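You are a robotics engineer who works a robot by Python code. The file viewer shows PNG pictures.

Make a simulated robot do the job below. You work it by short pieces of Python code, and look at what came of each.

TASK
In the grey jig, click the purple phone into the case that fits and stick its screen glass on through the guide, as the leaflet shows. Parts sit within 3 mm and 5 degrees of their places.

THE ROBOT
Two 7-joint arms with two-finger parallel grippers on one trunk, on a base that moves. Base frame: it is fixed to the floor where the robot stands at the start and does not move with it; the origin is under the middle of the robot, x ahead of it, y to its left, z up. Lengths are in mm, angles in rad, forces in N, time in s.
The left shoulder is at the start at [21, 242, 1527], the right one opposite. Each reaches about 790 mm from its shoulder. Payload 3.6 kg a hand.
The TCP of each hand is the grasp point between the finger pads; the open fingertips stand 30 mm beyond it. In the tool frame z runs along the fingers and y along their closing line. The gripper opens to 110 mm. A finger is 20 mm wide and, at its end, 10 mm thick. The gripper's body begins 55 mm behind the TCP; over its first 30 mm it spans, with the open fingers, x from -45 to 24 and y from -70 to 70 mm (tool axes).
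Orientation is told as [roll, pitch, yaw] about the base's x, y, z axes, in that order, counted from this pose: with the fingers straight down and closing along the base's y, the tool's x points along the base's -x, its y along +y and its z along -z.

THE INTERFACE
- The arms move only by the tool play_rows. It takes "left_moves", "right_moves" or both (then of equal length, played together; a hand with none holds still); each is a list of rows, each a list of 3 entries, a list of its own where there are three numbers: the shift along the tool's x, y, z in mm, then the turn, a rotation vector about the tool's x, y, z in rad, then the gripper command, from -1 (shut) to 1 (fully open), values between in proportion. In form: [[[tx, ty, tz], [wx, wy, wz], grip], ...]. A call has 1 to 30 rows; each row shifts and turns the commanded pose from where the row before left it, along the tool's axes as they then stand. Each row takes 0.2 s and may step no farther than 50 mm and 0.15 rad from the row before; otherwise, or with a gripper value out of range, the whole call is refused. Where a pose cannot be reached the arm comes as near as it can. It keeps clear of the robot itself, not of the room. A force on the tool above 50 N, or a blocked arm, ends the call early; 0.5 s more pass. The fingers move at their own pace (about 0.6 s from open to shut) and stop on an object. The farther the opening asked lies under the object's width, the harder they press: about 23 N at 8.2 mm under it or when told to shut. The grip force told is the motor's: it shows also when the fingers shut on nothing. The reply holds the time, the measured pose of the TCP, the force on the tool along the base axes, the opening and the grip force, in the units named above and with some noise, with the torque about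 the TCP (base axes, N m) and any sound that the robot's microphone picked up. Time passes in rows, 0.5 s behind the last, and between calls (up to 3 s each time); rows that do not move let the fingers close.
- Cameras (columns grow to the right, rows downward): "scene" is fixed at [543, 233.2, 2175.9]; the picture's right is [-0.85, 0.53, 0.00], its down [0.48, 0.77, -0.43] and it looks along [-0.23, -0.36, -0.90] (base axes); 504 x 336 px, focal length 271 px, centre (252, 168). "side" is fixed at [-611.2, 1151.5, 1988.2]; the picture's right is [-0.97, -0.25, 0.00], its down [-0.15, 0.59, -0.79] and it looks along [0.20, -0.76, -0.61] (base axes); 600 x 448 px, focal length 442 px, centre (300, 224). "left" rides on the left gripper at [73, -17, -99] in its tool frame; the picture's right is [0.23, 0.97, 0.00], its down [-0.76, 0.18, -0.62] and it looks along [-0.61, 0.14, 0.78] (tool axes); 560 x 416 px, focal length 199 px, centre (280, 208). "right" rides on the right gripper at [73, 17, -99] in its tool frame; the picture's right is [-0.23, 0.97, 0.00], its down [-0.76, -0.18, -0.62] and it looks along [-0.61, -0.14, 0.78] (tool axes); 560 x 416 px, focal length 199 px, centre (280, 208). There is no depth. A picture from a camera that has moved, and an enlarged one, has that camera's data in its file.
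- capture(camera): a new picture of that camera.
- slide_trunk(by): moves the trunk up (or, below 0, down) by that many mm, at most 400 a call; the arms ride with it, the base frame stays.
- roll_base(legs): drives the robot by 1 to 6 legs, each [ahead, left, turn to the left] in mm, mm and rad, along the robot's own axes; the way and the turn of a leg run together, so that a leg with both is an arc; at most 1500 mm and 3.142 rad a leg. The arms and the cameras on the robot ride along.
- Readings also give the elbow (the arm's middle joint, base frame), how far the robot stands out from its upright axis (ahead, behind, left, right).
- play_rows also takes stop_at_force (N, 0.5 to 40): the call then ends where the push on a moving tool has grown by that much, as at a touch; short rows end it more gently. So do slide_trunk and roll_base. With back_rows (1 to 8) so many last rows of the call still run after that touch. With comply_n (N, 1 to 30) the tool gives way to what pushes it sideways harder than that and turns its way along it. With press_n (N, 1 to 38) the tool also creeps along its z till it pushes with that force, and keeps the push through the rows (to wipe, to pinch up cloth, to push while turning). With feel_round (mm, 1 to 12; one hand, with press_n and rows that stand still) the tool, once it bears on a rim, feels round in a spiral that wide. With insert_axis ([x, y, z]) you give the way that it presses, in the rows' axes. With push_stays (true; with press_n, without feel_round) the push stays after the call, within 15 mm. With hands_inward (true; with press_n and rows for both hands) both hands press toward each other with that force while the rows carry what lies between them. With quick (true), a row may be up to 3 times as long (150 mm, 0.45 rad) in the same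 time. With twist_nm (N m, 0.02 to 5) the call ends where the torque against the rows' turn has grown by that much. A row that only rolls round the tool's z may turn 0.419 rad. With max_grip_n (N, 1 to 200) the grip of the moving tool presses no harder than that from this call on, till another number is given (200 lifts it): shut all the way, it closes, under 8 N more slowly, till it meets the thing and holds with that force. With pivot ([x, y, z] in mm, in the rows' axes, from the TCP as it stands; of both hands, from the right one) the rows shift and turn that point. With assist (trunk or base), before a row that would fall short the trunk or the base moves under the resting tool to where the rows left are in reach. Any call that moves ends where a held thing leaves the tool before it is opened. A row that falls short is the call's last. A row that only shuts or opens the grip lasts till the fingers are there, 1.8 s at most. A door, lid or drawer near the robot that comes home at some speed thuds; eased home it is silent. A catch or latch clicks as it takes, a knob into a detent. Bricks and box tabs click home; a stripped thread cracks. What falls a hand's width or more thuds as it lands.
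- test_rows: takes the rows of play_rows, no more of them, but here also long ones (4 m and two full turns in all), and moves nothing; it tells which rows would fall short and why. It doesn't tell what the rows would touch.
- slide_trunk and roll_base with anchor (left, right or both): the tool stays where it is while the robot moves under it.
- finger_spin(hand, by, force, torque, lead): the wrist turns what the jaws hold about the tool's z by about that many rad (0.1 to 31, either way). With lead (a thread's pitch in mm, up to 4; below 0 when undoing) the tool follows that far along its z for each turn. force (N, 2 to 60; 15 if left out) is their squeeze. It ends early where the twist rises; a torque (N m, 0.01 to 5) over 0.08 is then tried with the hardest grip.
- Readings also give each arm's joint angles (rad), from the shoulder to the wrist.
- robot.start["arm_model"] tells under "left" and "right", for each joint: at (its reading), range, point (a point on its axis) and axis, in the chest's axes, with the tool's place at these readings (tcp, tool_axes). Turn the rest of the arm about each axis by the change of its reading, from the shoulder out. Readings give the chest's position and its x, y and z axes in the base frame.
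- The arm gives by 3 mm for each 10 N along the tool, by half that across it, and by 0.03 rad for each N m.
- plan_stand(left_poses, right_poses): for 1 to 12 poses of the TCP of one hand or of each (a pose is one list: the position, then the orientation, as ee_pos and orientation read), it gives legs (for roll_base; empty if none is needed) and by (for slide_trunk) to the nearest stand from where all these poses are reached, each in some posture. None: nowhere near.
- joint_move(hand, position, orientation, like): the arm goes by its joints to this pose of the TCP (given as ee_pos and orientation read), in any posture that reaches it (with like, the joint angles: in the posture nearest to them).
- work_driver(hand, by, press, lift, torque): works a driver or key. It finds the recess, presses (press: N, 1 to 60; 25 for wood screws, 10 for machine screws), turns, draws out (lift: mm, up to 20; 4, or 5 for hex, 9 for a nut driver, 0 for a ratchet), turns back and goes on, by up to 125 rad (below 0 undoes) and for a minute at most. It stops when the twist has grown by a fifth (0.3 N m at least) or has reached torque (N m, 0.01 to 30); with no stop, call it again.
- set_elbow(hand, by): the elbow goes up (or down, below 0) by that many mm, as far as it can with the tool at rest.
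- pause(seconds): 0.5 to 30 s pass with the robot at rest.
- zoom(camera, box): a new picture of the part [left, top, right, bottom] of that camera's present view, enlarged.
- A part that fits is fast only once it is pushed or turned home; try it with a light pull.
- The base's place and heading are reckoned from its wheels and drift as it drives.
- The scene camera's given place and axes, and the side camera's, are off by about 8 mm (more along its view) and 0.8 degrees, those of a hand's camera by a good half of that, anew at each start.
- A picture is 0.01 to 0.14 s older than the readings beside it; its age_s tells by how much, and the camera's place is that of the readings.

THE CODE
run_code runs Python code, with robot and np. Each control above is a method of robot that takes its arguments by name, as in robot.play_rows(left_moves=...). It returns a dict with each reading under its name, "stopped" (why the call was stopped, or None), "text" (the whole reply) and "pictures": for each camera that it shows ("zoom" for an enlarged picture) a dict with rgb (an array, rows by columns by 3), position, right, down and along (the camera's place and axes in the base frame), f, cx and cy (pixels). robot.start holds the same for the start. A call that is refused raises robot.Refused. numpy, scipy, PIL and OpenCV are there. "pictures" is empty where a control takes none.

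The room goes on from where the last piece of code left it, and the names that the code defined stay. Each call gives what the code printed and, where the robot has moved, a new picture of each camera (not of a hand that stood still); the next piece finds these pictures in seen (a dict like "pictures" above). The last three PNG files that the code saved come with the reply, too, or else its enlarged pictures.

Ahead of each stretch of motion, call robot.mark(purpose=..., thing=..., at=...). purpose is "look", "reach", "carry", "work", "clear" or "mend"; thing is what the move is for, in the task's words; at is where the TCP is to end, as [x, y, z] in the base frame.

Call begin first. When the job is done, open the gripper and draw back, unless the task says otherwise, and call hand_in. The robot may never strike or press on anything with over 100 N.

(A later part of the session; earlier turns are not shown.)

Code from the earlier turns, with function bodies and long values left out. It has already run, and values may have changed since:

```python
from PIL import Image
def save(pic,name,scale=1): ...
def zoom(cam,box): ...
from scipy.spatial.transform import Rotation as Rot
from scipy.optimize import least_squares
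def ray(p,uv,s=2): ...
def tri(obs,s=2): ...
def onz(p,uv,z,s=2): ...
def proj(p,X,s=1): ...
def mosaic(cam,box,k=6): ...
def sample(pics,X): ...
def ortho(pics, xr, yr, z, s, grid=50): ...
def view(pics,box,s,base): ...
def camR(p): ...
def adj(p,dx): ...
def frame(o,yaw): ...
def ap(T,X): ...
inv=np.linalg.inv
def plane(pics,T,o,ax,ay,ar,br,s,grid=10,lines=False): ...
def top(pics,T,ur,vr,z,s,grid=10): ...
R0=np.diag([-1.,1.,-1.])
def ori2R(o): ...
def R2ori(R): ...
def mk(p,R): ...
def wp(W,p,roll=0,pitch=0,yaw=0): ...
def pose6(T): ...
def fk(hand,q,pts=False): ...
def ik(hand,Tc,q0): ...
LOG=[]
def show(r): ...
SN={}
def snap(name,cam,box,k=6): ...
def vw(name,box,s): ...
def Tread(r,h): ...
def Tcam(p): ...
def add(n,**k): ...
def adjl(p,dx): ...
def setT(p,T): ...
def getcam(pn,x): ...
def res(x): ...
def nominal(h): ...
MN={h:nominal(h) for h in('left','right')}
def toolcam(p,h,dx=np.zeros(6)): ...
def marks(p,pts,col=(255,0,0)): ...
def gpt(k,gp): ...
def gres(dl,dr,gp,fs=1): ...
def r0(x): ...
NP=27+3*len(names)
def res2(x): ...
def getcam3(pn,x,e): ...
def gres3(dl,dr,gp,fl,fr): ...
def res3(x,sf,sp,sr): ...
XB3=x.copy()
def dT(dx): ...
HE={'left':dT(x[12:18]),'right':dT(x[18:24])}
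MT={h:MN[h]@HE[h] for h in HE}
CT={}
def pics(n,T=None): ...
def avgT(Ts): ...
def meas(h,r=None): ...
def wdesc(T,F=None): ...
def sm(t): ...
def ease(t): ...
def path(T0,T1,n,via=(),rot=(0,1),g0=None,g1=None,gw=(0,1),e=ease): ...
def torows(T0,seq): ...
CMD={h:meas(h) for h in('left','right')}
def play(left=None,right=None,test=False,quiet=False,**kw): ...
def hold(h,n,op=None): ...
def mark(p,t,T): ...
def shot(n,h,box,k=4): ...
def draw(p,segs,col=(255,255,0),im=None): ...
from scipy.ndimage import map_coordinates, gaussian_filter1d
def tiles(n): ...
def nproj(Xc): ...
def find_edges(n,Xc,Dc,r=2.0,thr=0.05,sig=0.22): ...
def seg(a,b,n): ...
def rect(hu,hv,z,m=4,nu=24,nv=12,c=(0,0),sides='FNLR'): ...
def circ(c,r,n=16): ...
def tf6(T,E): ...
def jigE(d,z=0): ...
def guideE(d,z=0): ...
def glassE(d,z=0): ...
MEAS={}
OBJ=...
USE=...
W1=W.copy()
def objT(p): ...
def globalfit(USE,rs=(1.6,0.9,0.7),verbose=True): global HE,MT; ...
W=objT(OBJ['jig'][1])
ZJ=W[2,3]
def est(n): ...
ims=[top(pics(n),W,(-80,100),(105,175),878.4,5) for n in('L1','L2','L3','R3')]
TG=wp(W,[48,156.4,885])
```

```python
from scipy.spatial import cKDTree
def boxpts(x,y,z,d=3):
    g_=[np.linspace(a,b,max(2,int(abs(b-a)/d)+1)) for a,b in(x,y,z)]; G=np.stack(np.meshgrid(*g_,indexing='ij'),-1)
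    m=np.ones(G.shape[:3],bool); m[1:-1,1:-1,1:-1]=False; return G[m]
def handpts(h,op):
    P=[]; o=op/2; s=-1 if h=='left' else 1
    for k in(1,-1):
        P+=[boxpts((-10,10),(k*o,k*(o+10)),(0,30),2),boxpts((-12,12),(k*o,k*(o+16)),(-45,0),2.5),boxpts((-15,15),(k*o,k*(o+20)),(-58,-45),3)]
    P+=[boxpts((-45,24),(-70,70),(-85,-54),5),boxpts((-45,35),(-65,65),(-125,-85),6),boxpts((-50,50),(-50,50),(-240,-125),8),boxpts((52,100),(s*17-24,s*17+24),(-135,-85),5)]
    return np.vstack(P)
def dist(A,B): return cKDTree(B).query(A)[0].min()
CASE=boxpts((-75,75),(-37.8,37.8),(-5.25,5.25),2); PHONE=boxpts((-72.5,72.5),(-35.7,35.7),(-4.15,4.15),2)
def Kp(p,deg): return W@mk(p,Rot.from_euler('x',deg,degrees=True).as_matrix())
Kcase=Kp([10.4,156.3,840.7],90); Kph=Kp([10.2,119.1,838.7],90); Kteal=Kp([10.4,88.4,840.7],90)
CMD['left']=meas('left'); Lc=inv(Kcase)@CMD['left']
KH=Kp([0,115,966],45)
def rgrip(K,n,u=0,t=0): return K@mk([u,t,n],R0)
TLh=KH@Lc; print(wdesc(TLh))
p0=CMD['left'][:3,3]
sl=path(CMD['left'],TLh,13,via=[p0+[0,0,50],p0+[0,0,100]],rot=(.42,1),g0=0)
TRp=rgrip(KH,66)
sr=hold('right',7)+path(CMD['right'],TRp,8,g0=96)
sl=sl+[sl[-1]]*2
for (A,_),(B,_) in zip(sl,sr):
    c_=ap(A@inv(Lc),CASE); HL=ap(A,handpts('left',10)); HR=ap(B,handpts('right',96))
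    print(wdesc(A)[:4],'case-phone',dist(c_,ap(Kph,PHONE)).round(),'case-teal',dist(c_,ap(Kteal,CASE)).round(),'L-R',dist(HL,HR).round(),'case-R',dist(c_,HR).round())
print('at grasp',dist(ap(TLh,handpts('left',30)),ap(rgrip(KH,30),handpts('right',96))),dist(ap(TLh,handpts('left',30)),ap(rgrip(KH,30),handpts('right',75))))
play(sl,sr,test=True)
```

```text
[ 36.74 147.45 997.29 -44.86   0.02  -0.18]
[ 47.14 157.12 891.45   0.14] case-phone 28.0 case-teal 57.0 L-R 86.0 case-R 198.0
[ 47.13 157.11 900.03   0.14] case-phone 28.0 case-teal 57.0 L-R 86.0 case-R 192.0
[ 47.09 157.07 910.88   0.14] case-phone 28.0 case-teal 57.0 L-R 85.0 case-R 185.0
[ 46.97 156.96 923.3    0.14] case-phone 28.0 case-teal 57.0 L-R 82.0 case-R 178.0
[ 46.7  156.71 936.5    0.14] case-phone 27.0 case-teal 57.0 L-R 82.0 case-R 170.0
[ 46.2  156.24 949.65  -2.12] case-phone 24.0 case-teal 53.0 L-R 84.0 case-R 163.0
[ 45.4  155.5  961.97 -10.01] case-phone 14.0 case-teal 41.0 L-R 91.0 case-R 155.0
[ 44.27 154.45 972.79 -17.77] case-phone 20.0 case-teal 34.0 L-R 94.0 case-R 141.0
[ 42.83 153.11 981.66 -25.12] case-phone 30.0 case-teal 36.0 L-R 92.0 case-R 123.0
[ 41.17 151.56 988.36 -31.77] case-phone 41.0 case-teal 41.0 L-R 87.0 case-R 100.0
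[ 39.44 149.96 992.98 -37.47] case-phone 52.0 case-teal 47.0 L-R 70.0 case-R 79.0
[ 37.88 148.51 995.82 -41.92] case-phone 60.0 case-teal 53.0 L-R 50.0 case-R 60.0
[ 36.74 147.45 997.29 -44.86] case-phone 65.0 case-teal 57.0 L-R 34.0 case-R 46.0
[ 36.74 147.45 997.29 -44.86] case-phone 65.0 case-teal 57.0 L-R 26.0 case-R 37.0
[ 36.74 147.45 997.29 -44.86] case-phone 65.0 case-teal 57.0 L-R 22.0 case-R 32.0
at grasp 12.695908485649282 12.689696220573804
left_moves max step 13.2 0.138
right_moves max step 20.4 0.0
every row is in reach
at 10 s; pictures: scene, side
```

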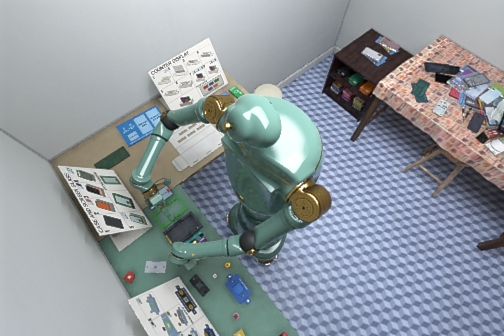

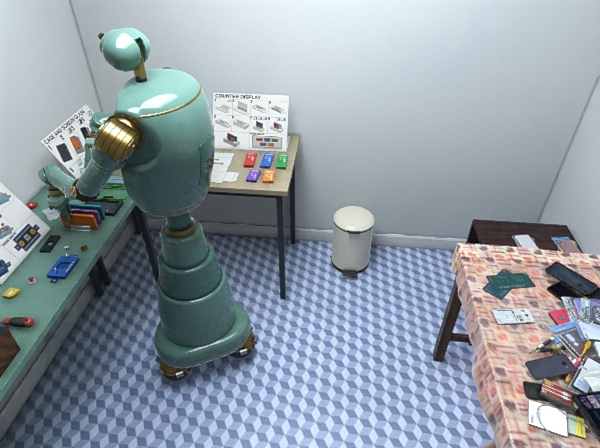

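```python
mark('carry','orange case',TLh)
r=play(sl,sr)
shot('L4','left',[0,0,400,270]); shot('R4','right',[60,0,480,270])
def outline(hu,hv,z,r=10,n=8):
    P=[]
    for k,(su,sv) in enumerate([(1,1),(-1,1),(-1,-1),(1,-1)]):
        th=np.linspace(0,np.pi/2,n)+k*np.pi/2; P+=list(np.c_[su*(hu-r)+r*np.cos(th),sv*(hv-r)+r*np.sin(th),np.full(n,z)])
    return np.array(P+[P[0]])
Kc=est('L4')@inv(Lc)
p=setT(vw('R4',[130,0,430,260],4),CT['R4']); Image.fromarray(draw(p,[ap(Kc,outline(75,37.8,5.25))])).save('a.png')
p=setT(vw('L4',[60,0,360,260],4),CT['L4']); Image.fromarray(draw(p,[ap(Kc,outline(75,37.8,5.25)),ap(Kc,outline(75,37.8,-5.25))])).save('b.png')
```

```text
t 13.0 stopped: None
left cmd [ 36.74 147.45 997.29 -44.86   0.02  -0.18] meas [ 36.73 146.57 996.86 -44.94  -0.21   0.04] F [-0.4, -0.3, -0.1] M [-0.01, -0.01, 0.0] open 9.6 grip 23.4
right cmd [   0.     68.33 1012.67   45.      0.      0.  ] meas [  -0.44   69.15 1013.75   44.92   -0.09   -0.09] F [-0.3, 0.1, -0.5] M [0.02, -0.01, 0.0] open 95.8 grip 0.0
  > left joints allow a turn about the tool's z of: [4.014, -1.92]
  > right joints allow a turn about the tool's z of: [2.094, -4.014]
at 13 s; pictures: scene, right, left, side, a.png, b.png
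```

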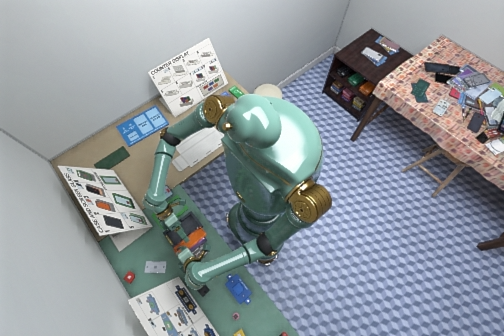

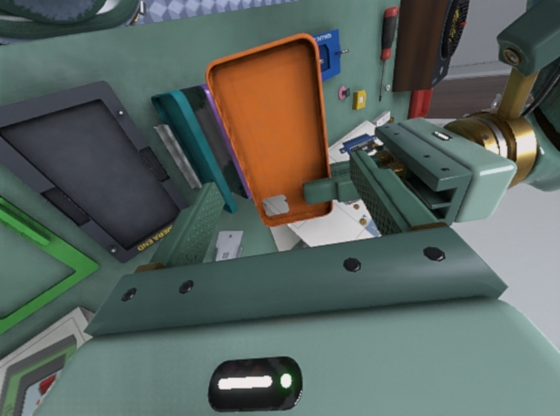

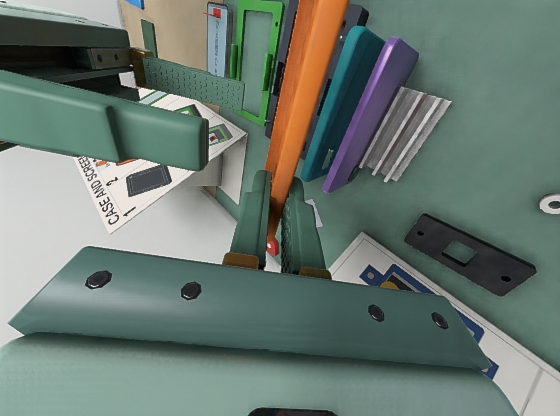

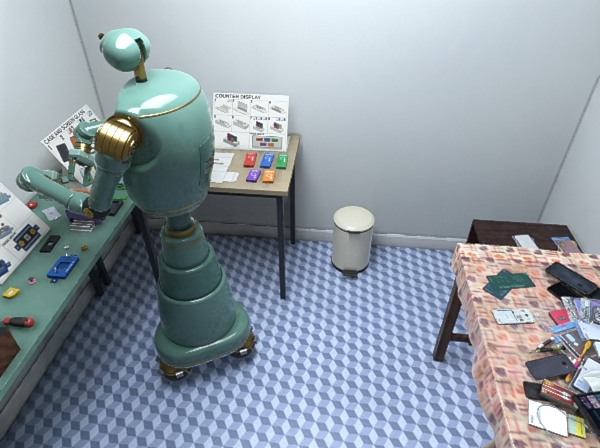

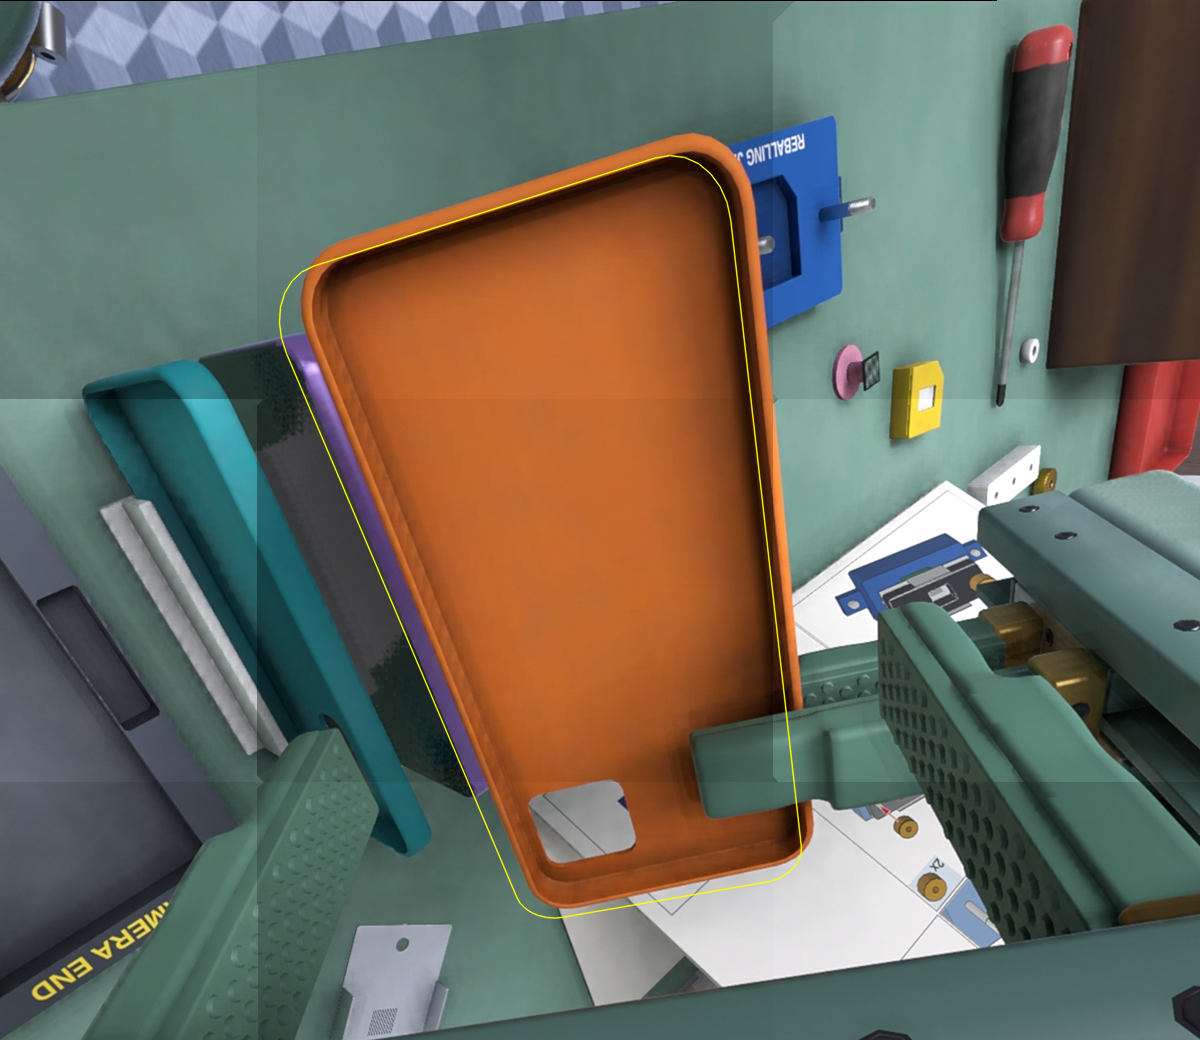

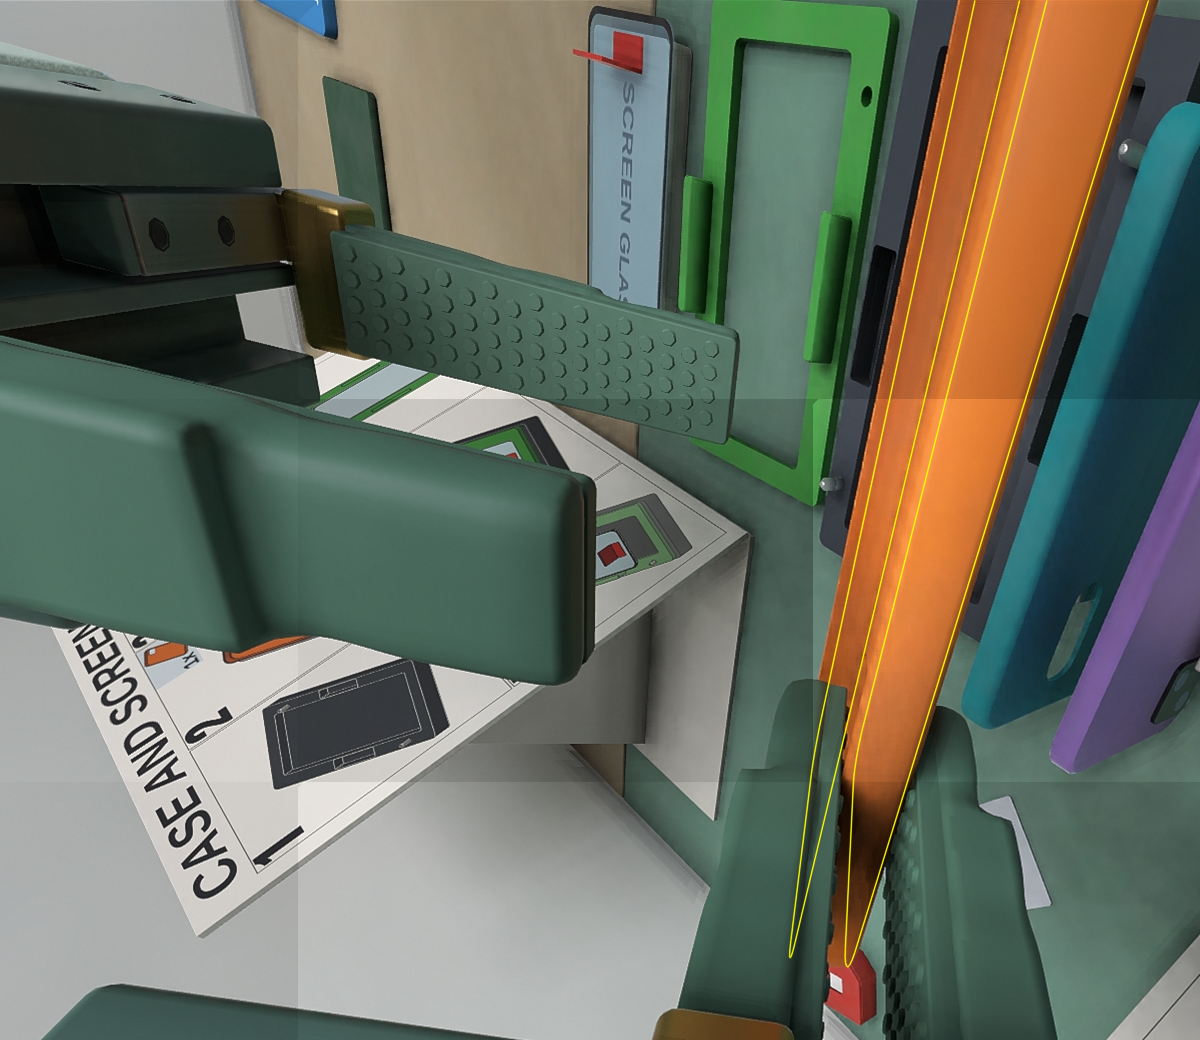

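```python
def objE(o): return tf6(objT(OBJ[o][1]),OBJ[o][0](OBJ[o][2]))
def rob(e,s=0.12,w=0.6): e=e/s; return np.sign(e)*np.sqrt(np.log1p(e*e))*w
def locate(n,E,rs=(3,1.5,0.8),sp=.6,sr=.001,prior=None,ret=False):
    h=SN[n]['cam']; T0=est(n) if prior is None else prior; x=np.zeros(6)
    for r_ in rs:
        Ec=tf6(inv(T0@dT(x)@MT[h]),E); idx,m,nn=find_edges(n,Ec[:,:3],Ec[:,3:],r_)
        def er(x): return ((nproj(ap(inv(T0@dT(x)@MT[h]),E[idx,:3]))-m)*nn).sum(1)*199.2
        s=least_squares(lambda x:np.r_[rob(er(x),max(.12,r_/6)),x[:3]/sp,x[3:]/sr],x,x_scale='jac'); x=s.x
    CT[n]=T0@dT(x)@MT[h]; e=er(x)
    print(n,'shift',x[:3],'mrad',x[3:]*1e3,'n',len(e),'inl',(np.abs(e)<.25).sum(),'TCP',wdesc(est(n)))
def lines(E,l=1.2): return [np.array([e[:3]-l*e[3:],e[:3]+l*e[3:]]) for e in E]
EJ=objE('jig'); EG=objE('guide'); ES=objE('glass')
shot('R4','right',[0,0,480,340])
for n in('L4','R4'): MEAS[n]=est(n)
p=setT(vw('R4',[0,60,260,330],4),CT['R4']); im0=draw(p,lines(np.vstack([EJ,EG])))
locate('R4',np.vstack([EJ,EG]),rs=(4,2,1,.8)); locate('L4',np.vstack([EG,ES]))
p=setT(p,CT['R4']); im1=draw(p,lines(np.vstack([EJ,EG])))
Image.fromarray(np.hstack([im0,im1])).save('a.png')
p=setT(vw('L4',[190,0,380,160],5),CT['L4']); Image.fromarray(draw(p,lines(np.vstack([EJ,EG,ES])))).save('b.png')
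```

```text
R4 shift [-0.97 -1.1  -0.29] mrad [-0.28  1.14 -1.11] n 165 inl 163 TCP [   0.53   68.17 1013.18   44.94   -0.09    0.  ]
L4 shift [ 0.05  1.65 -1.09] mrad [-0.55  0.25  0.16] n 172 inl 151 TCP [ 36.68 148.5  996.46 -44.91  -0.2    0.02]
at 13 s; pictures: b.png
```

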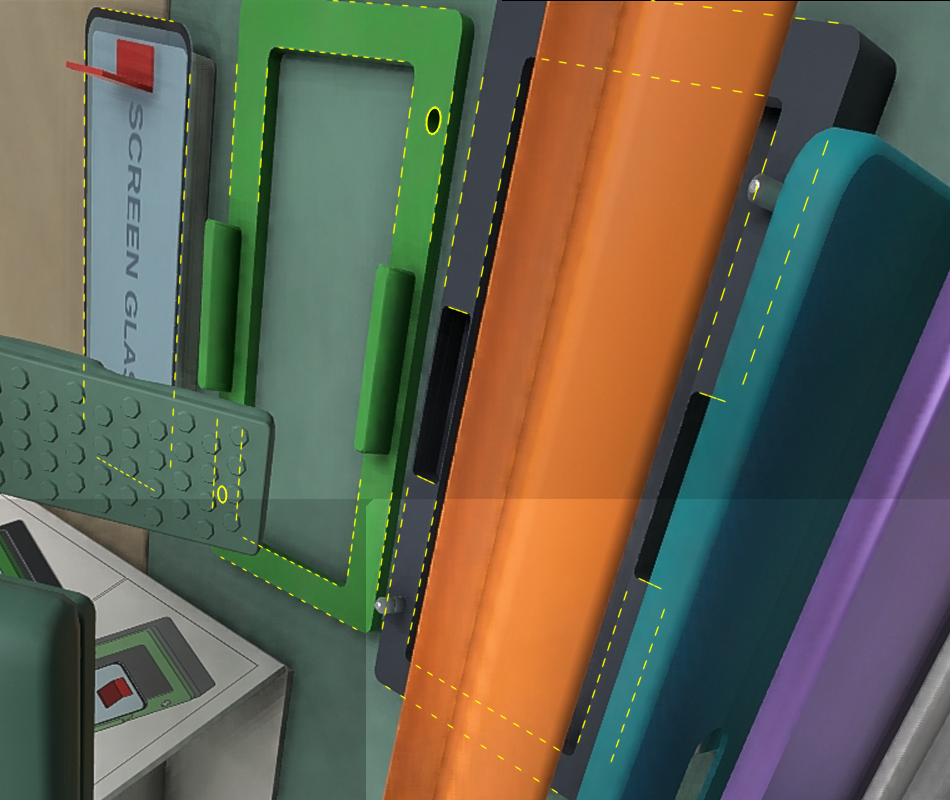

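```python
def ring(hu,hv,r,nu=24,nv=10,nc=4):
    P=[];N=[];S=[]
    for nm,n_,a,b,k in(('L',(0,1),(hu-r,hv),(-hu+r,hv),nu),('N',(-1,0),(-hu,hv-r),(-hu,-hv+r),nv),('R',(0,-1),(-hu+r,-hv),(hu-r,-hv),nu),('F',(1,0),(hu,-hv+r),(hu,hv-r),nv)):
        for s in(np.arange(k)+.5)/k: P.append(np.array(a)*(1-s)+np.array(b)*s);N.append(n_);S.append(nm)
    for k,(su,sv) in enumerate([(1,1),(-1,1),(-1,-1),(1,-1)]):
        for th in (np.arange(nc)+.5)/nc*np.pi/2+k*np.pi/2:
            n_=np.array([np.cos(th),np.sin(th)]);P.append(np.array([su*(hu-r),sv*(hv-r)])+r*n_);N.append(n_);S.append('C')
    return np.array(P),np.array(N,float),np.array(S)
def sil(d,c,which):
    """silhouette of a rounded slab in its own frame. d=(hu,hv,ht,r,rtop,rbot); c camera there. which: 'out' outer contour, 'top'/'bot' tangent at that rim seen from the side"""
    hu,hv,ht,r,rt,rb=d; P,N,S=ring(hu,hv,r); co=((c[:2]-P)*N).sum(1)
    if which=='out': topm=(co<0) if c[2]>0 else (co>=0)
    else: topm=np.full(len(P),which=='top')
    rr=np.where(topm,rt,rb); cz=np.where(topm,ht-rr,-ht+rr); dv=np.c_[co+rr,c[2]-cz]; dv/=np.linalg.norm(dv,axis=1)[:,None]
    nr=np.c_[dv[:,1],-dv[:,0]]
    if which=='out': nr*=np.sign(nr[:,:1])
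    else: nr*=np.sign(nr[:,1:])*np.where(topm,1,-1)[:,None]
    Q=np.c_[P+N*(-rr+rr*nr[:,0])[:,None],cz+rr*nr[:,1]]
    return np.c_[Q,-N[:,1],N[:,0],np.zeros(len(P))],S
def fitslab(K,d,specs,free=(0,1,3),rs=(6,3,1.5,.8),sp=5,sr=.05,sdim=1.0,quiet=False):
    """specs: (view, which, selector(E,S))"""
    free=list(free); x=np.zeros(6+len(free)); d=np.array(d,float)
    def model(x,n,wh):
        Kx=K@dT(x[:6]); dd=d.copy(); dd[free]+=x[6:]; E,S=sil(dd,ap(inv(Kx),CT[n][:3,3]),wh); return tf6(inv(CT[n])@Kx,E),E,S
    for r_ in rs:
        M=[]
        for n,wh,sel in specs:
            Ec,E,S=model(x,n,wh); ii=np.where(sel(E,S))[0]; idx,m,nn=find_edges(n,Ec[ii,:3],Ec[ii,3:],r_,thr=.12); M.append((n,wh,ii[idx],m,nn))
        def er(x): return [((nproj(model(x,n,wh)[0][idx,:3])-m)*nn).sum(1)*199.2 for n,wh,idx,m,nn in M]
        s=least_squares(lambda x:np.r_[rob(np.concatenate(er(x)),max(.12,r_/6)),x[:3]/sp,x[3:6]/sr,x[6:]/sdim],x,x_scale='jac'); x=s.x
    dd=d.copy(); dd[free]+=x[6:]; sd=np.sqrt(np.diag(inv(s.jac.T@s.jac)))
    if not quiet: print('shift',x[:3],np.degrees(x[3:6]),'dims',dd,'sd',sd[:3],np.degrees(sd[3:6]),sd[6:],[(len(e),int((np.abs(e)<.25).sum())) for e in er(x)])
    return K@dT(x[:6]),dd
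def slabdraw(n,K,d,specs,box,s,extra=()):
    p=setT(vw(n,box,s),CT[n]); L=list(extra)
    for m,wh,sel in specs:
        if m==n: E,S=sil(d,ap(inv(K),CT[n][:3,3]),wh); L+=lines(tf6(K,E[sel(E,S)]))
    return draw(p,L)
Kc=est('L4')@inv(Lc)
ALL=lambda E,S:np.ones(len(E),bool)
spec=[('R4','out',lambda E,S:~((S=='L')&(E[:,0]>5)&(E[:,0]<55))),
('L4','bot',lambda E,S:(S=='L')&(E[:,0]>-30)&(E[:,0]<25)),('L4','top',lambda E,S:(S=='R')&(E[:,0]>-30)&(E[:,0]<55))]
Kc2,DC=fitslab(Kc@dT(np.array([-2,2,0,0,0,0.])),[75,37.8,5.25,11,.8,1.2],spec)
Image.fromarray(slabdraw('R4',Kc2,DC,spec,[190,20,350,240],6)).save('a.png')
Image.fromarray(slabdraw('L4',Kc2,DC,spec,[240,0,370,260],5)).save('b.png')
def kdesc(K,F=None):
    Q=inv(W if F is None else F)@K; return np.r_[Q[:3,3],Rot.from_matrix(Q[:3,:3]).as_euler('xyz',degrees=True)]
print(kdesc(Kc),kdesc(Kc2)); print('right TCP in case frame',wdesc(est('R4'),Kc2))
```

```text
shift [ 0.65 -0.07  1.05] [-2.61  0.05 -0.06] dims [74.64 37.73  5.25 11.1   0.8   1.2 ] sd [0.08 0.03 0.03] [0.05 0.09 0.05] [0.08 0.03 0.19] [(75, 74), (11, 11), (16, 16)]
[  0.17 115.89 965.06  44.95  -0.22   0.2 ] [ -1.19 116.51 967.16  42.34  -0.15   0.19]
right TCP in case frame [ 1.67 -4.74 66.58  2.6  -0.09 -0.18]
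at 13 s; pictures: a.png, b.png
```

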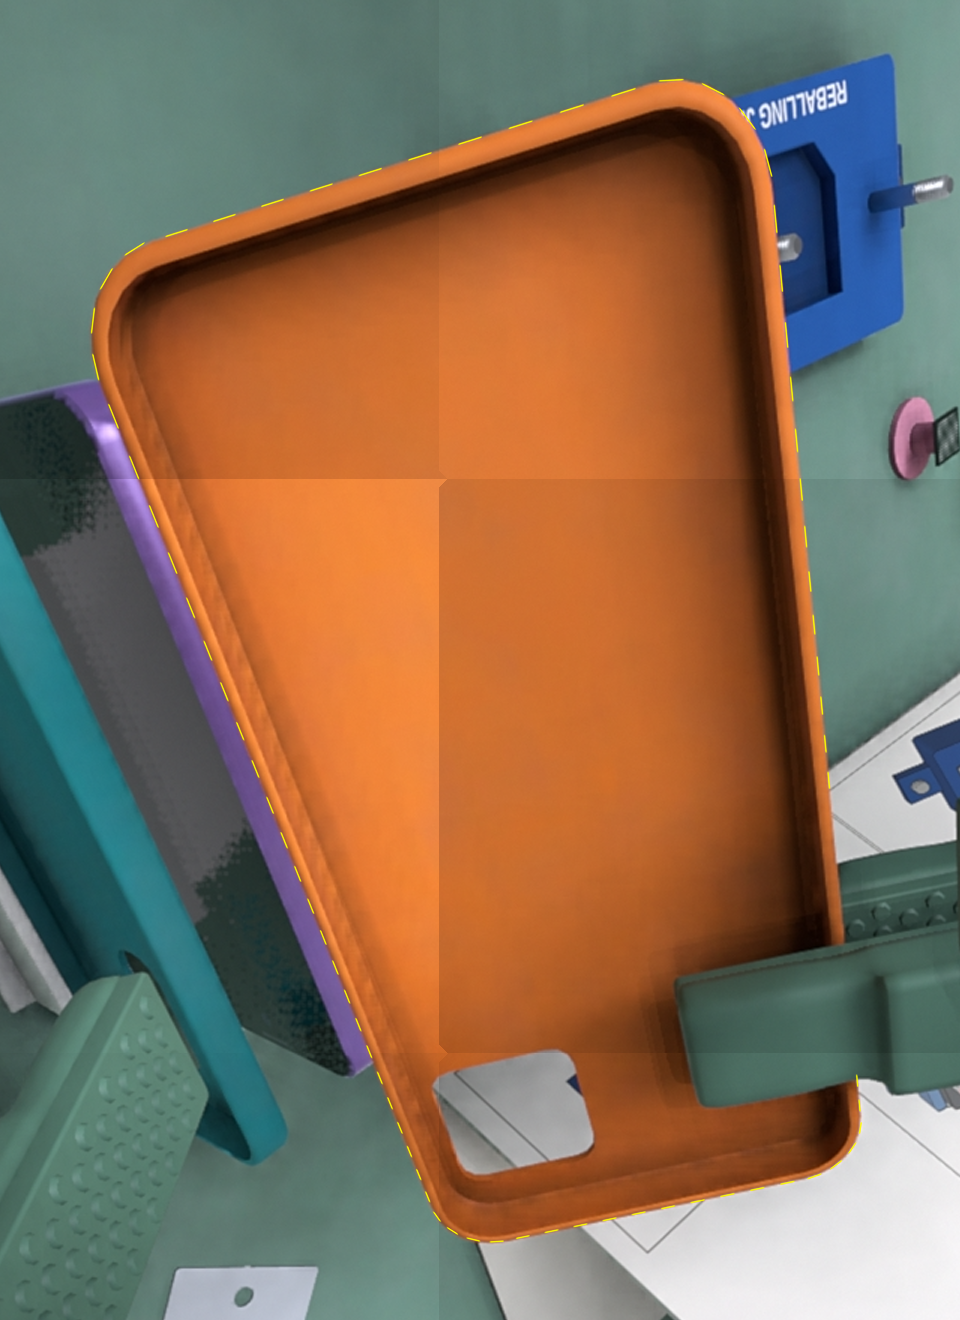

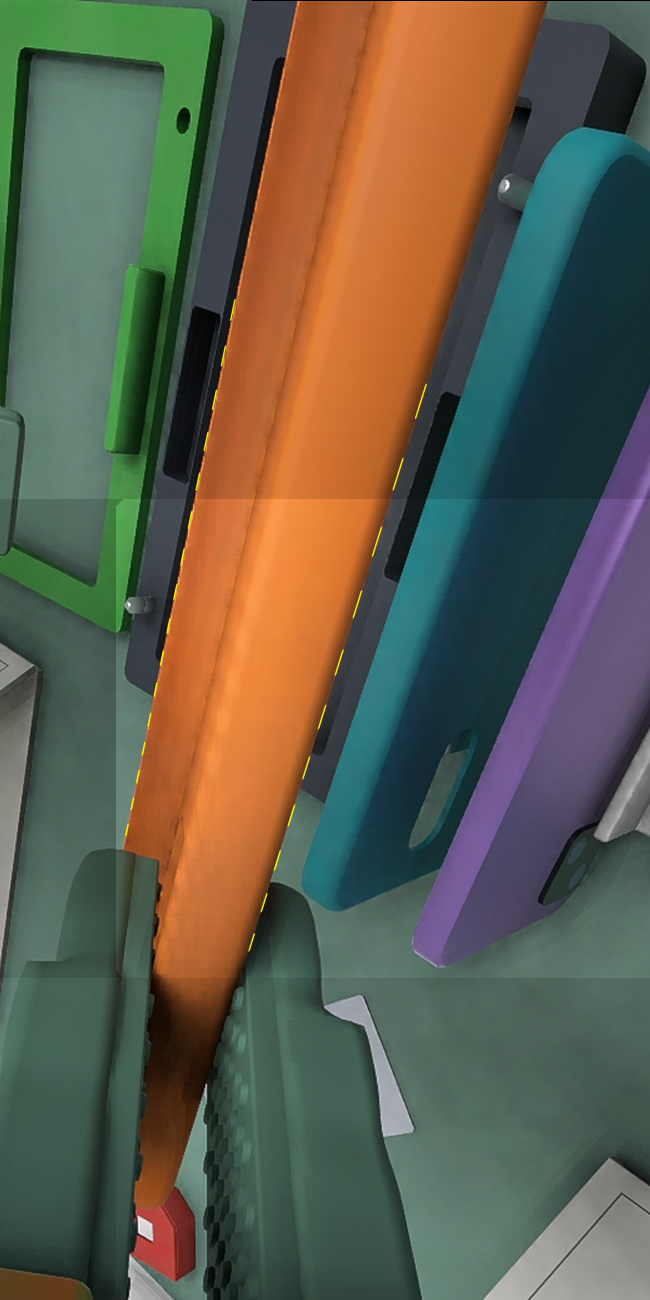

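```python
CMD['right']=est('R4'); CMD['left']=est('L4')
TG=rgrip(Kc2,30.0)
mark('reach','orange case',TG)
pm=ap(Kc2,[0,0,50])
r=play(right=path(CMD['right'],TG,5,via=[pm],rot=(0,.7),g0=96,g1=88)+[(TG,0)])
print(r['left_contact_force'],r['left_opening'])
shot('R5','right',[0,0,480,340]); shot('L5','left',[150,0,400,270]); MEAS['R5']=est('R5');MEAS['L5']=est('L5')
locate('R5',np.vstack([EJ,EG]),rs=(4,2,1,.8)); locate('L5',np.vstack([EG,ES]))
spec=[('R5','out',lambda E,S:((E[:,0]<-25)|((S=='R')&(E[:,0]>45))|(S=='F'))),
('L5','bot',lambda E,S:(S=='L')&(E[:,0]>-30)&(E[:,0]<25))]
Kc3,_=fitslab(Kc2,DC,spec,free=())
print('right TCP in case frame',wdesc(est('R5'),Kc3))
Image.fromarray(slabdraw('R5',Kc3,DC,spec,[150,0,400,270],4)).save('a.png')
Image.fromarray(slabdraw('L5',Kc3,DC,spec,[150,0,400,270],4)).save('b.png')
```

```text
t 15.2 stopped: None
right cmd [ -1.17  96.3  989.33  42.34  -0.15   0.19] meas [ -0.31  96.69 988.55  42.65  -0.08   0.1 ] F [0.2, 2.4, 1.8] M [0.05, 0.01, 0.01] open 75.6 grip 23.4
  > right joints allow a turn about the tool's z of: [1.92, -4.014]
[0.6, -2.2, -1.9] 9.6
R5 shift [ 0.57 -0.87 -0.65] mrad [ 0.    1.1  -1.11] n 145 inl 145 TCP [ -0.87  95.6  988.44  42.65  -0.07   0.19]
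L5 shift [ 0.34  0.53 -0.61] mrad [-0.04  0.33 -0.48] n 160 inl 129 TCP [ 36.77 147.88 995.4  -44.89  -0.26   0.13]
shift [ 0.49 -0.8  -1.79] [2.45 0.01 0.32] dims [74.64 37.73  5.25 11.1   0.8   1.2 ] sd [0.03 0.05 0.07] [0.1  0.09 0.06] [] [(41, 37), (11, 11)]
right TCP in case frame [-0.2   1.03 31.59 -2.14  0.03 -0.37]
at 15 s; pictures: scene, right, side, a.png, b.png
```

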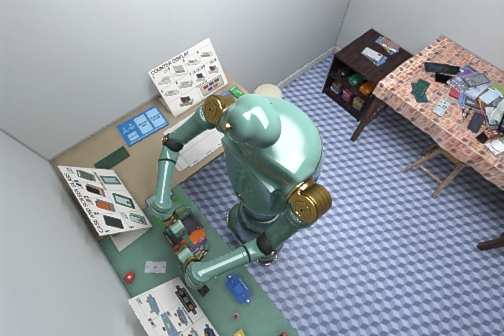

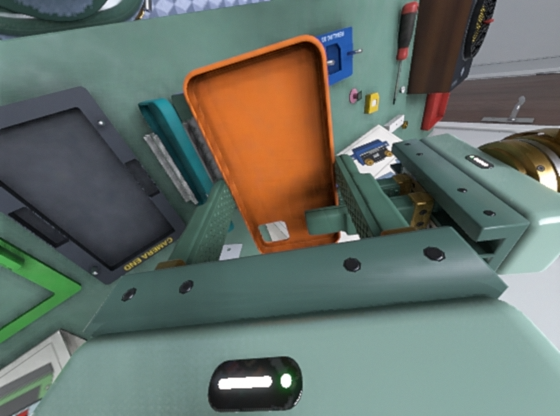

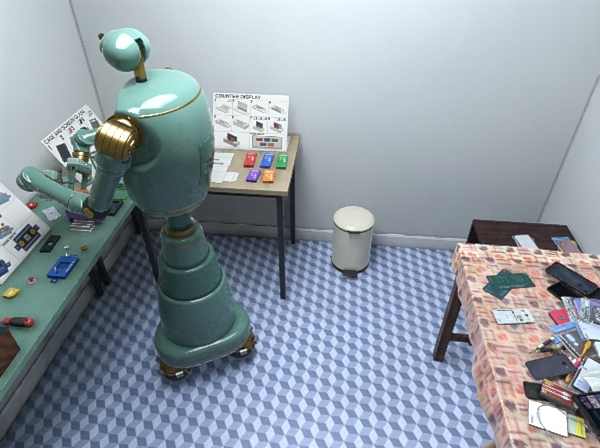

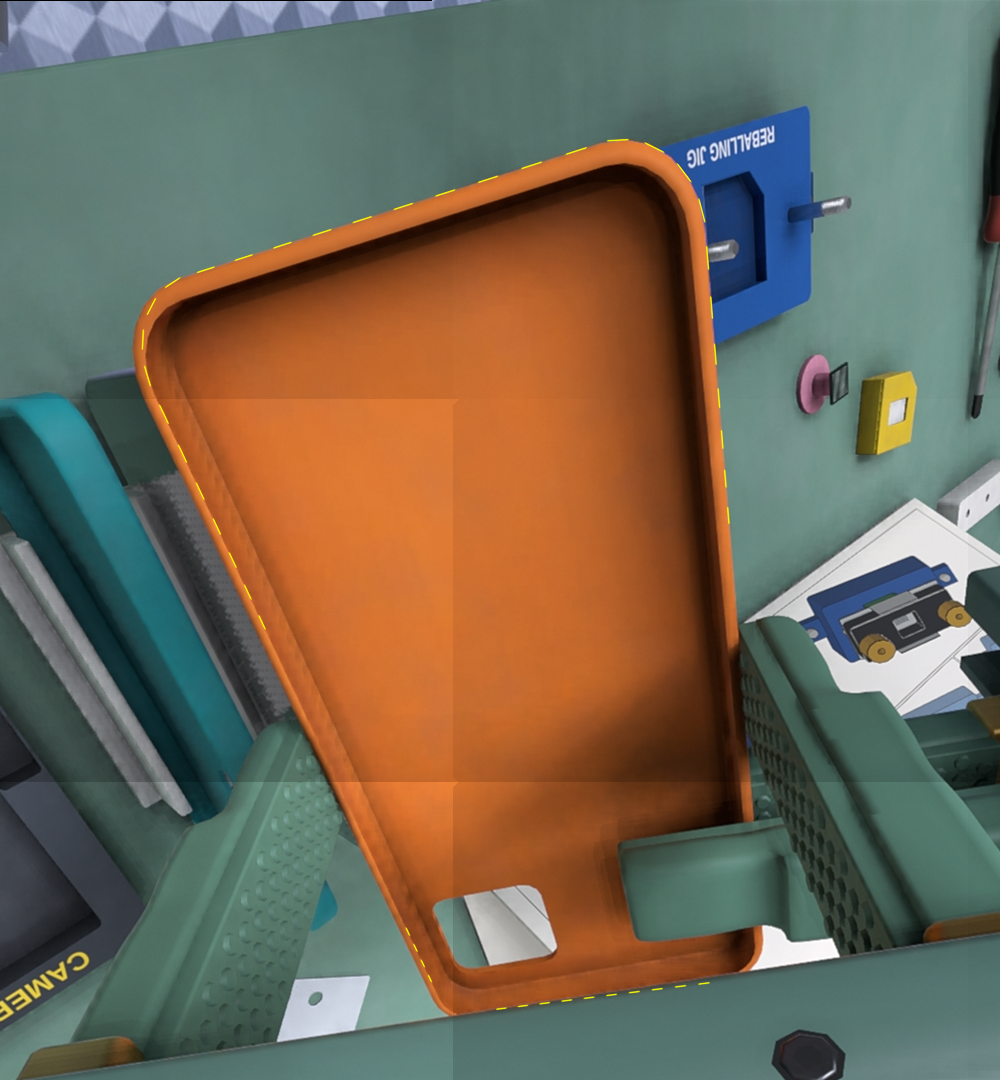

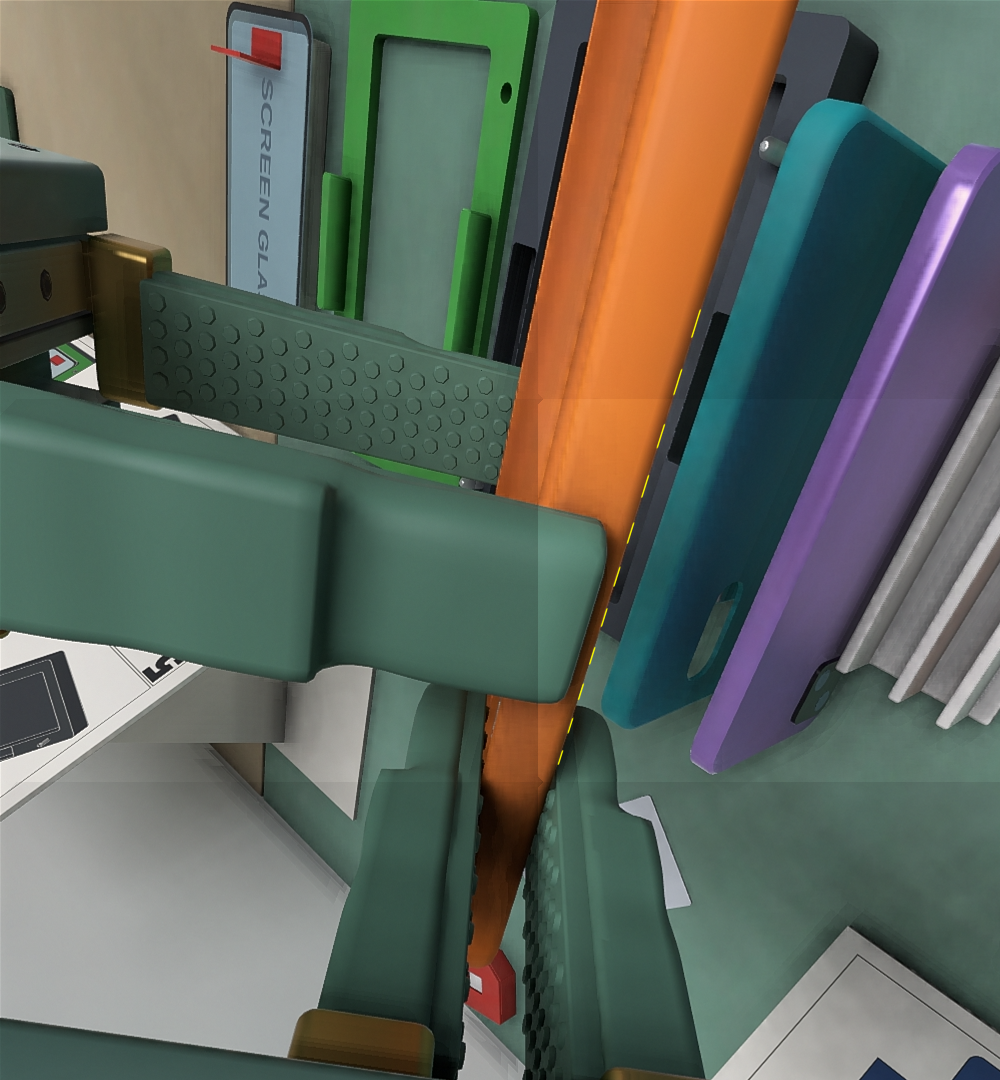

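```python
spec=[('R5','out',lambda E,S:((E[:,0]<-25)|((S=='R')&(E[:,0]>45)))),
('L5','bot',lambda E,S:(S=='L')&(E[:,0]>-30)&(E[:,0]<25)),('L5','top',lambda E,S:(S=='R')&(E[:,0]>-60)&(E[:,0]<0))]
Kc3,_=fitslab(Kc2@dT(np.array([0,-1,-.3,0,0,0.])),DC,spec,free=(),rs=(1.5,1,.8))
print('right TCP in case frame',wdesc(est('R5'),Kc3))
Kc3b,_=fitslab(Kc3,DC,spec[:1],free=(),rs=(1,.8))
print('right only',wdesc(est('R5'),Kc3b))
Image.fromarray(slabdraw('R5',Kc3,DC,spec,[150,0,400,270],4)).save('a.png')
```

```text
shift [ 0.54 -0.01  0.06] [-0.08 -0.13  0.36] dims [74.64 37.73  5.25 11.1   0.8   1.2 ] sd [0.03 0.06 0.05] [0.06 0.1  0.07] [] [(36, 31), (11, 11), (11, 11)]
right TCP in case frame [-0.17 -0.15 30.05  0.38  0.18 -0.41]
shift [0.03 0.13 0.24] [-0.68 -0.06  0.1 ] dims [74.64 37.73  5.25 11.1   0.8   1.2 ] sd [0.03 0.18 0.51] [1.87 0.21 0.08] [] [(36, 36)]
right only [-0.17 -0.63 29.81  1.06  0.24 -0.51]
at 15 s; pictures: a.png
```

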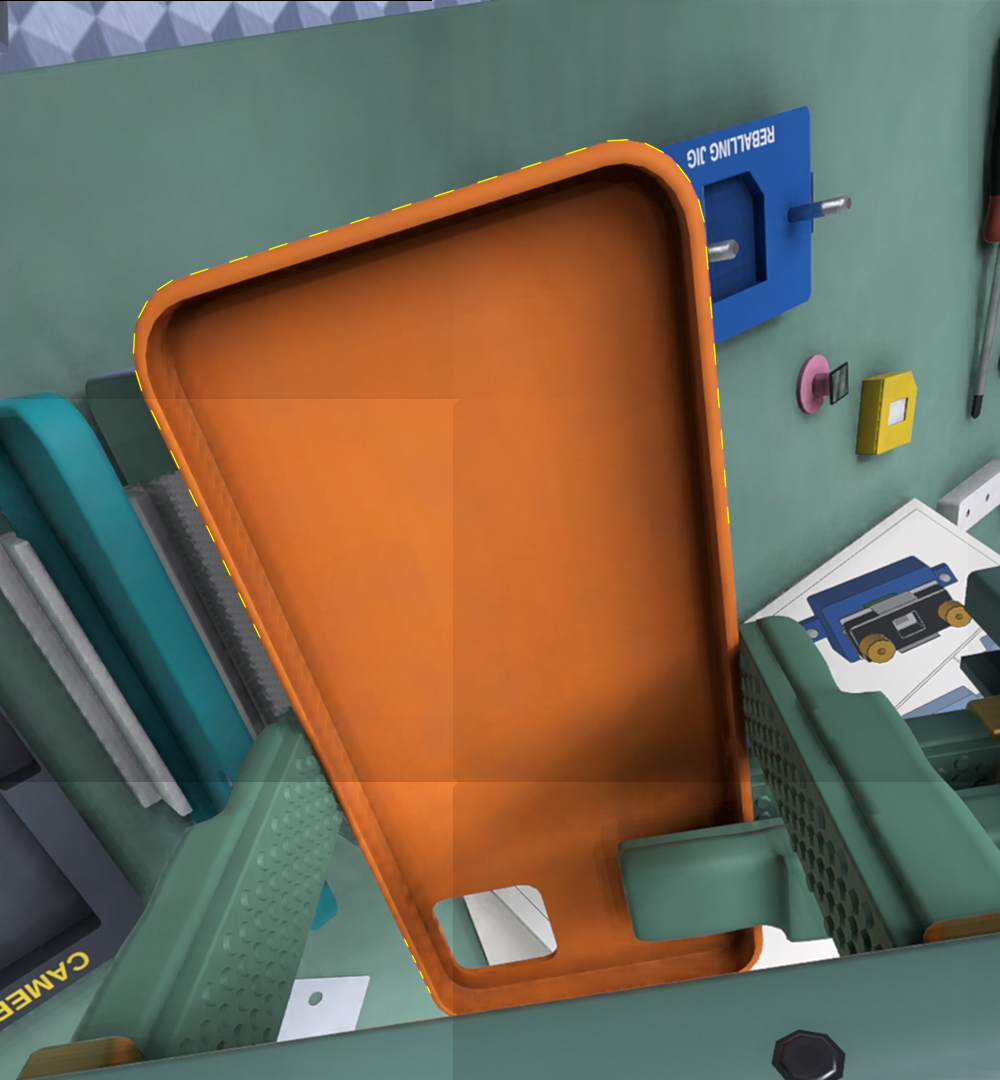

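```python
CMD['right']=est('R5'); CMD['left']=est('L5')
Rc=inv(Kc3)@CMD['right']
TRh=Kp([0,0,ZJ+5.25+7],0)@Rc
TLw=wp(W,[45,185,965])
A0=CMD['left']; back=lambda T,d:T[:3,3]-d*T[:3,2]
sl=[(A0,26)]*2+path(A0,TLw,14,via=[back(A0,60),back(A0,70)],rot=(.42,1),g0=26,g1=21,gw=(.6,1))
B0=CMD['right']
sr=hold('right',5,0)+path(B0,TRh,13,via=[ap(W,[0,30,965]),ap(W,[0,0,930]),ap(W,[0,0,885])],rot=(0,.75),g0=0)
sl+= [sl[-1]]*(len(sr)-len(sl))
TEAL=ap(Kteal,CASE); PH=ap(Kph,PHONE)
for (A,oa),(B,_) in zip(sl,sr):
    c_=ap(B@inv(Rc),CASE); HL=ap(A,handpts('left',oa)); HR=ap(B,handpts('right',75))
    print(wdesc(A)[:4],wdesc(B)[:4],'case-teal',dist(c_,TEAL).round(),'R-teal',dist(HR,TEAL).round(),'L-R',dist(HL,HR).round(),'case-L',dist(c_,HL).round())
play(sl,sr,test=True)
```

```text
[ 36.77 147.88 995.4  -44.89] [ -0.87  95.6  988.44  42.65] case-teal 58.0 R-teal 56.0 L-R 14.0 case-L 6.0
[ 36.77 147.88 995.4  -44.89] [ -0.87  95.6  988.44  42.65] case-teal 58.0 R-teal 56.0 L-R 14.0 case-L 6.0
[ 36.74 152.14 999.67 -44.89] [ -0.87  95.6  988.44  42.65] case-teal 58.0 R-teal 56.0 L-R 14.0 case-L 7.0
[  36.71  158.04 1005.55  -44.89] [ -0.87  95.6  988.44  42.65] case-teal 58.0 R-teal 56.0 L-R 14.0 case-L 7.0
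[  36.69  164.78 1012.12  -44.89] [ -0.87  95.6  988.44  42.65] case-teal 58.0 R-teal 56.0 L-R 17.0 case-L 7.0
[  36.71  171.6  1018.4   -44.89] [ -0.75  85.97 984.79  40.51] case-teal 55.0 R-teal 54.0 L-R 18.0 case-L 19.0
[  36.83  177.86 1023.38  -44.89] [ -0.58  72.52 978.89  37.28] case-teal 53.0 R-teal 57.0 L-R 31.0 case-L 41.0
[  37.1   183.07 1026.19  -44.89] [ -0.42  57.3  970.71  33.14] case-teal 56.0 R-teal 62.0 L-R 51.0 case-L 66.0
[  37.57  186.93 1026.13  -38.7 ] [ -0.27  42.19 960.31  28.31] case-teal 56.0 R-teal 71.0 L-R 70.0 case-L 87.0
[  38.27  189.34 1022.82  -31.41] [ -0.16  28.71 947.93  22.97] case-teal 50.0 R-teal 57.0 L-R 84.0 case-L 106.0
[  39.21  190.36 1016.24  -24.34] [ -0.09  17.81 934.04  17.34] case-teal 38.0 R-teal 42.0 L-R 89.0 case-L 123.0
[  40.37  190.21 1006.86  -17.71] [ -0.05   9.86 919.34  11.6 ] case-teal 32.0 R-teal 30.0 L-R 92.0 case-L 136.0
[ 41.67 189.2  995.58 -11.75] [ -0.04   4.72 904.73   5.97] case-teal 37.0 R-teal 28.0 L-R 80.0 case-L 146.0
[ 42.98 187.73 983.74  -6.66] [ -0.06   1.83 891.14   0.63] case-teal 43.0 R-teal 31.0 L-R 66.0 case-L 152.0
[ 44.14 186.2  972.96  -2.67] [ -0.08   0.48 879.39   0.38] case-teal 45.0 R-teal 29.0 L-R 60.0 case-L 154.0
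[ 45. 185. 965.   0.] [ -0.12  -0.   870.05   0.38] case-teal 45.0 R-teal 30.0 L-R 56.0 case-L 155.0
[ 45. 185. 965.   0.] [ -0.15  -0.12 863.35   0.38] case-teal 45.0 R-teal 30.0 L-R 59.0 case-L 159.0
[ 45. 185. 965.   0.] [ -0.17  -0.15 859.3    0.38] case-teal 45.0 R-teal 30.0 L-R 62.0 case-L 162.0
left_moves max step 12.0 0.127
right_moves max step 18.3 0.1
every row is in reach
at 15 s; pictures: scene, side
```

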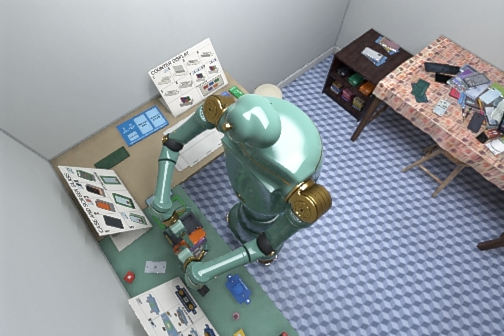

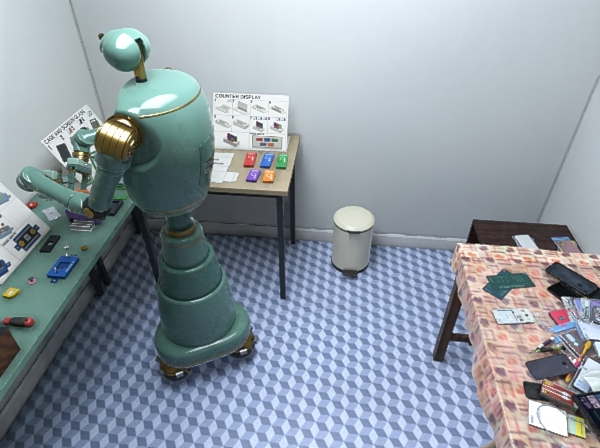

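```python
mark('carry','orange case',TRh)
r=play(sl,sr)
shot('R6','right',[0,0,560,300]); shot('L6','left',[0,0,330,230]); MEAS['R6']=est('R6');MEAS['L6']=est('L6')
Kx=est('R6')@inv(Rc)
p=setT(vw('R6',[0,0,480,280],3),CT['R6']); Image.fromarray(draw(p,lines(np.vstack([EJ,EG]))+[ap(Kx,outline(DC[0],DC[1],5.25,11))])).save('a.png')
p=setT(vw('L6',[0,0,300,220],4),CT['L6']); Image.fromarray(draw(p,lines(np.vstack([EJ,EG]))+[ap(Kx,outline(DC[0],DC[1],5.25,11))])).save('b.png')
```

```text
t 19.7 stopped: None
left cmd [ 45. 185. 965.   0.   0.   0.] meas [ 45.07 184.83 966.41  -0.17   0.21  -0.21] F [-0.2, 0.1, 0.2] M [0.0, 0.0, -0.04] open 21.3 grip 0.0
right cmd [ -0.17  -0.15 859.3    0.38   0.18  -0.41] meas [ -0.29   1.85 859.85  -0.08   0.37  -0.44] F [0.5, -0.1, -0.3] M [-0.02, 0.0, 0.0] open 75.6 grip 23.4
  > left joints allow a turn about the tool's z of: [4.538, -1.396]
  > right joints allow a turn about the tool's z of: [2.094, -4.363]
at 20 s; pictures: scene, right, left, side, a.png, b.png
```

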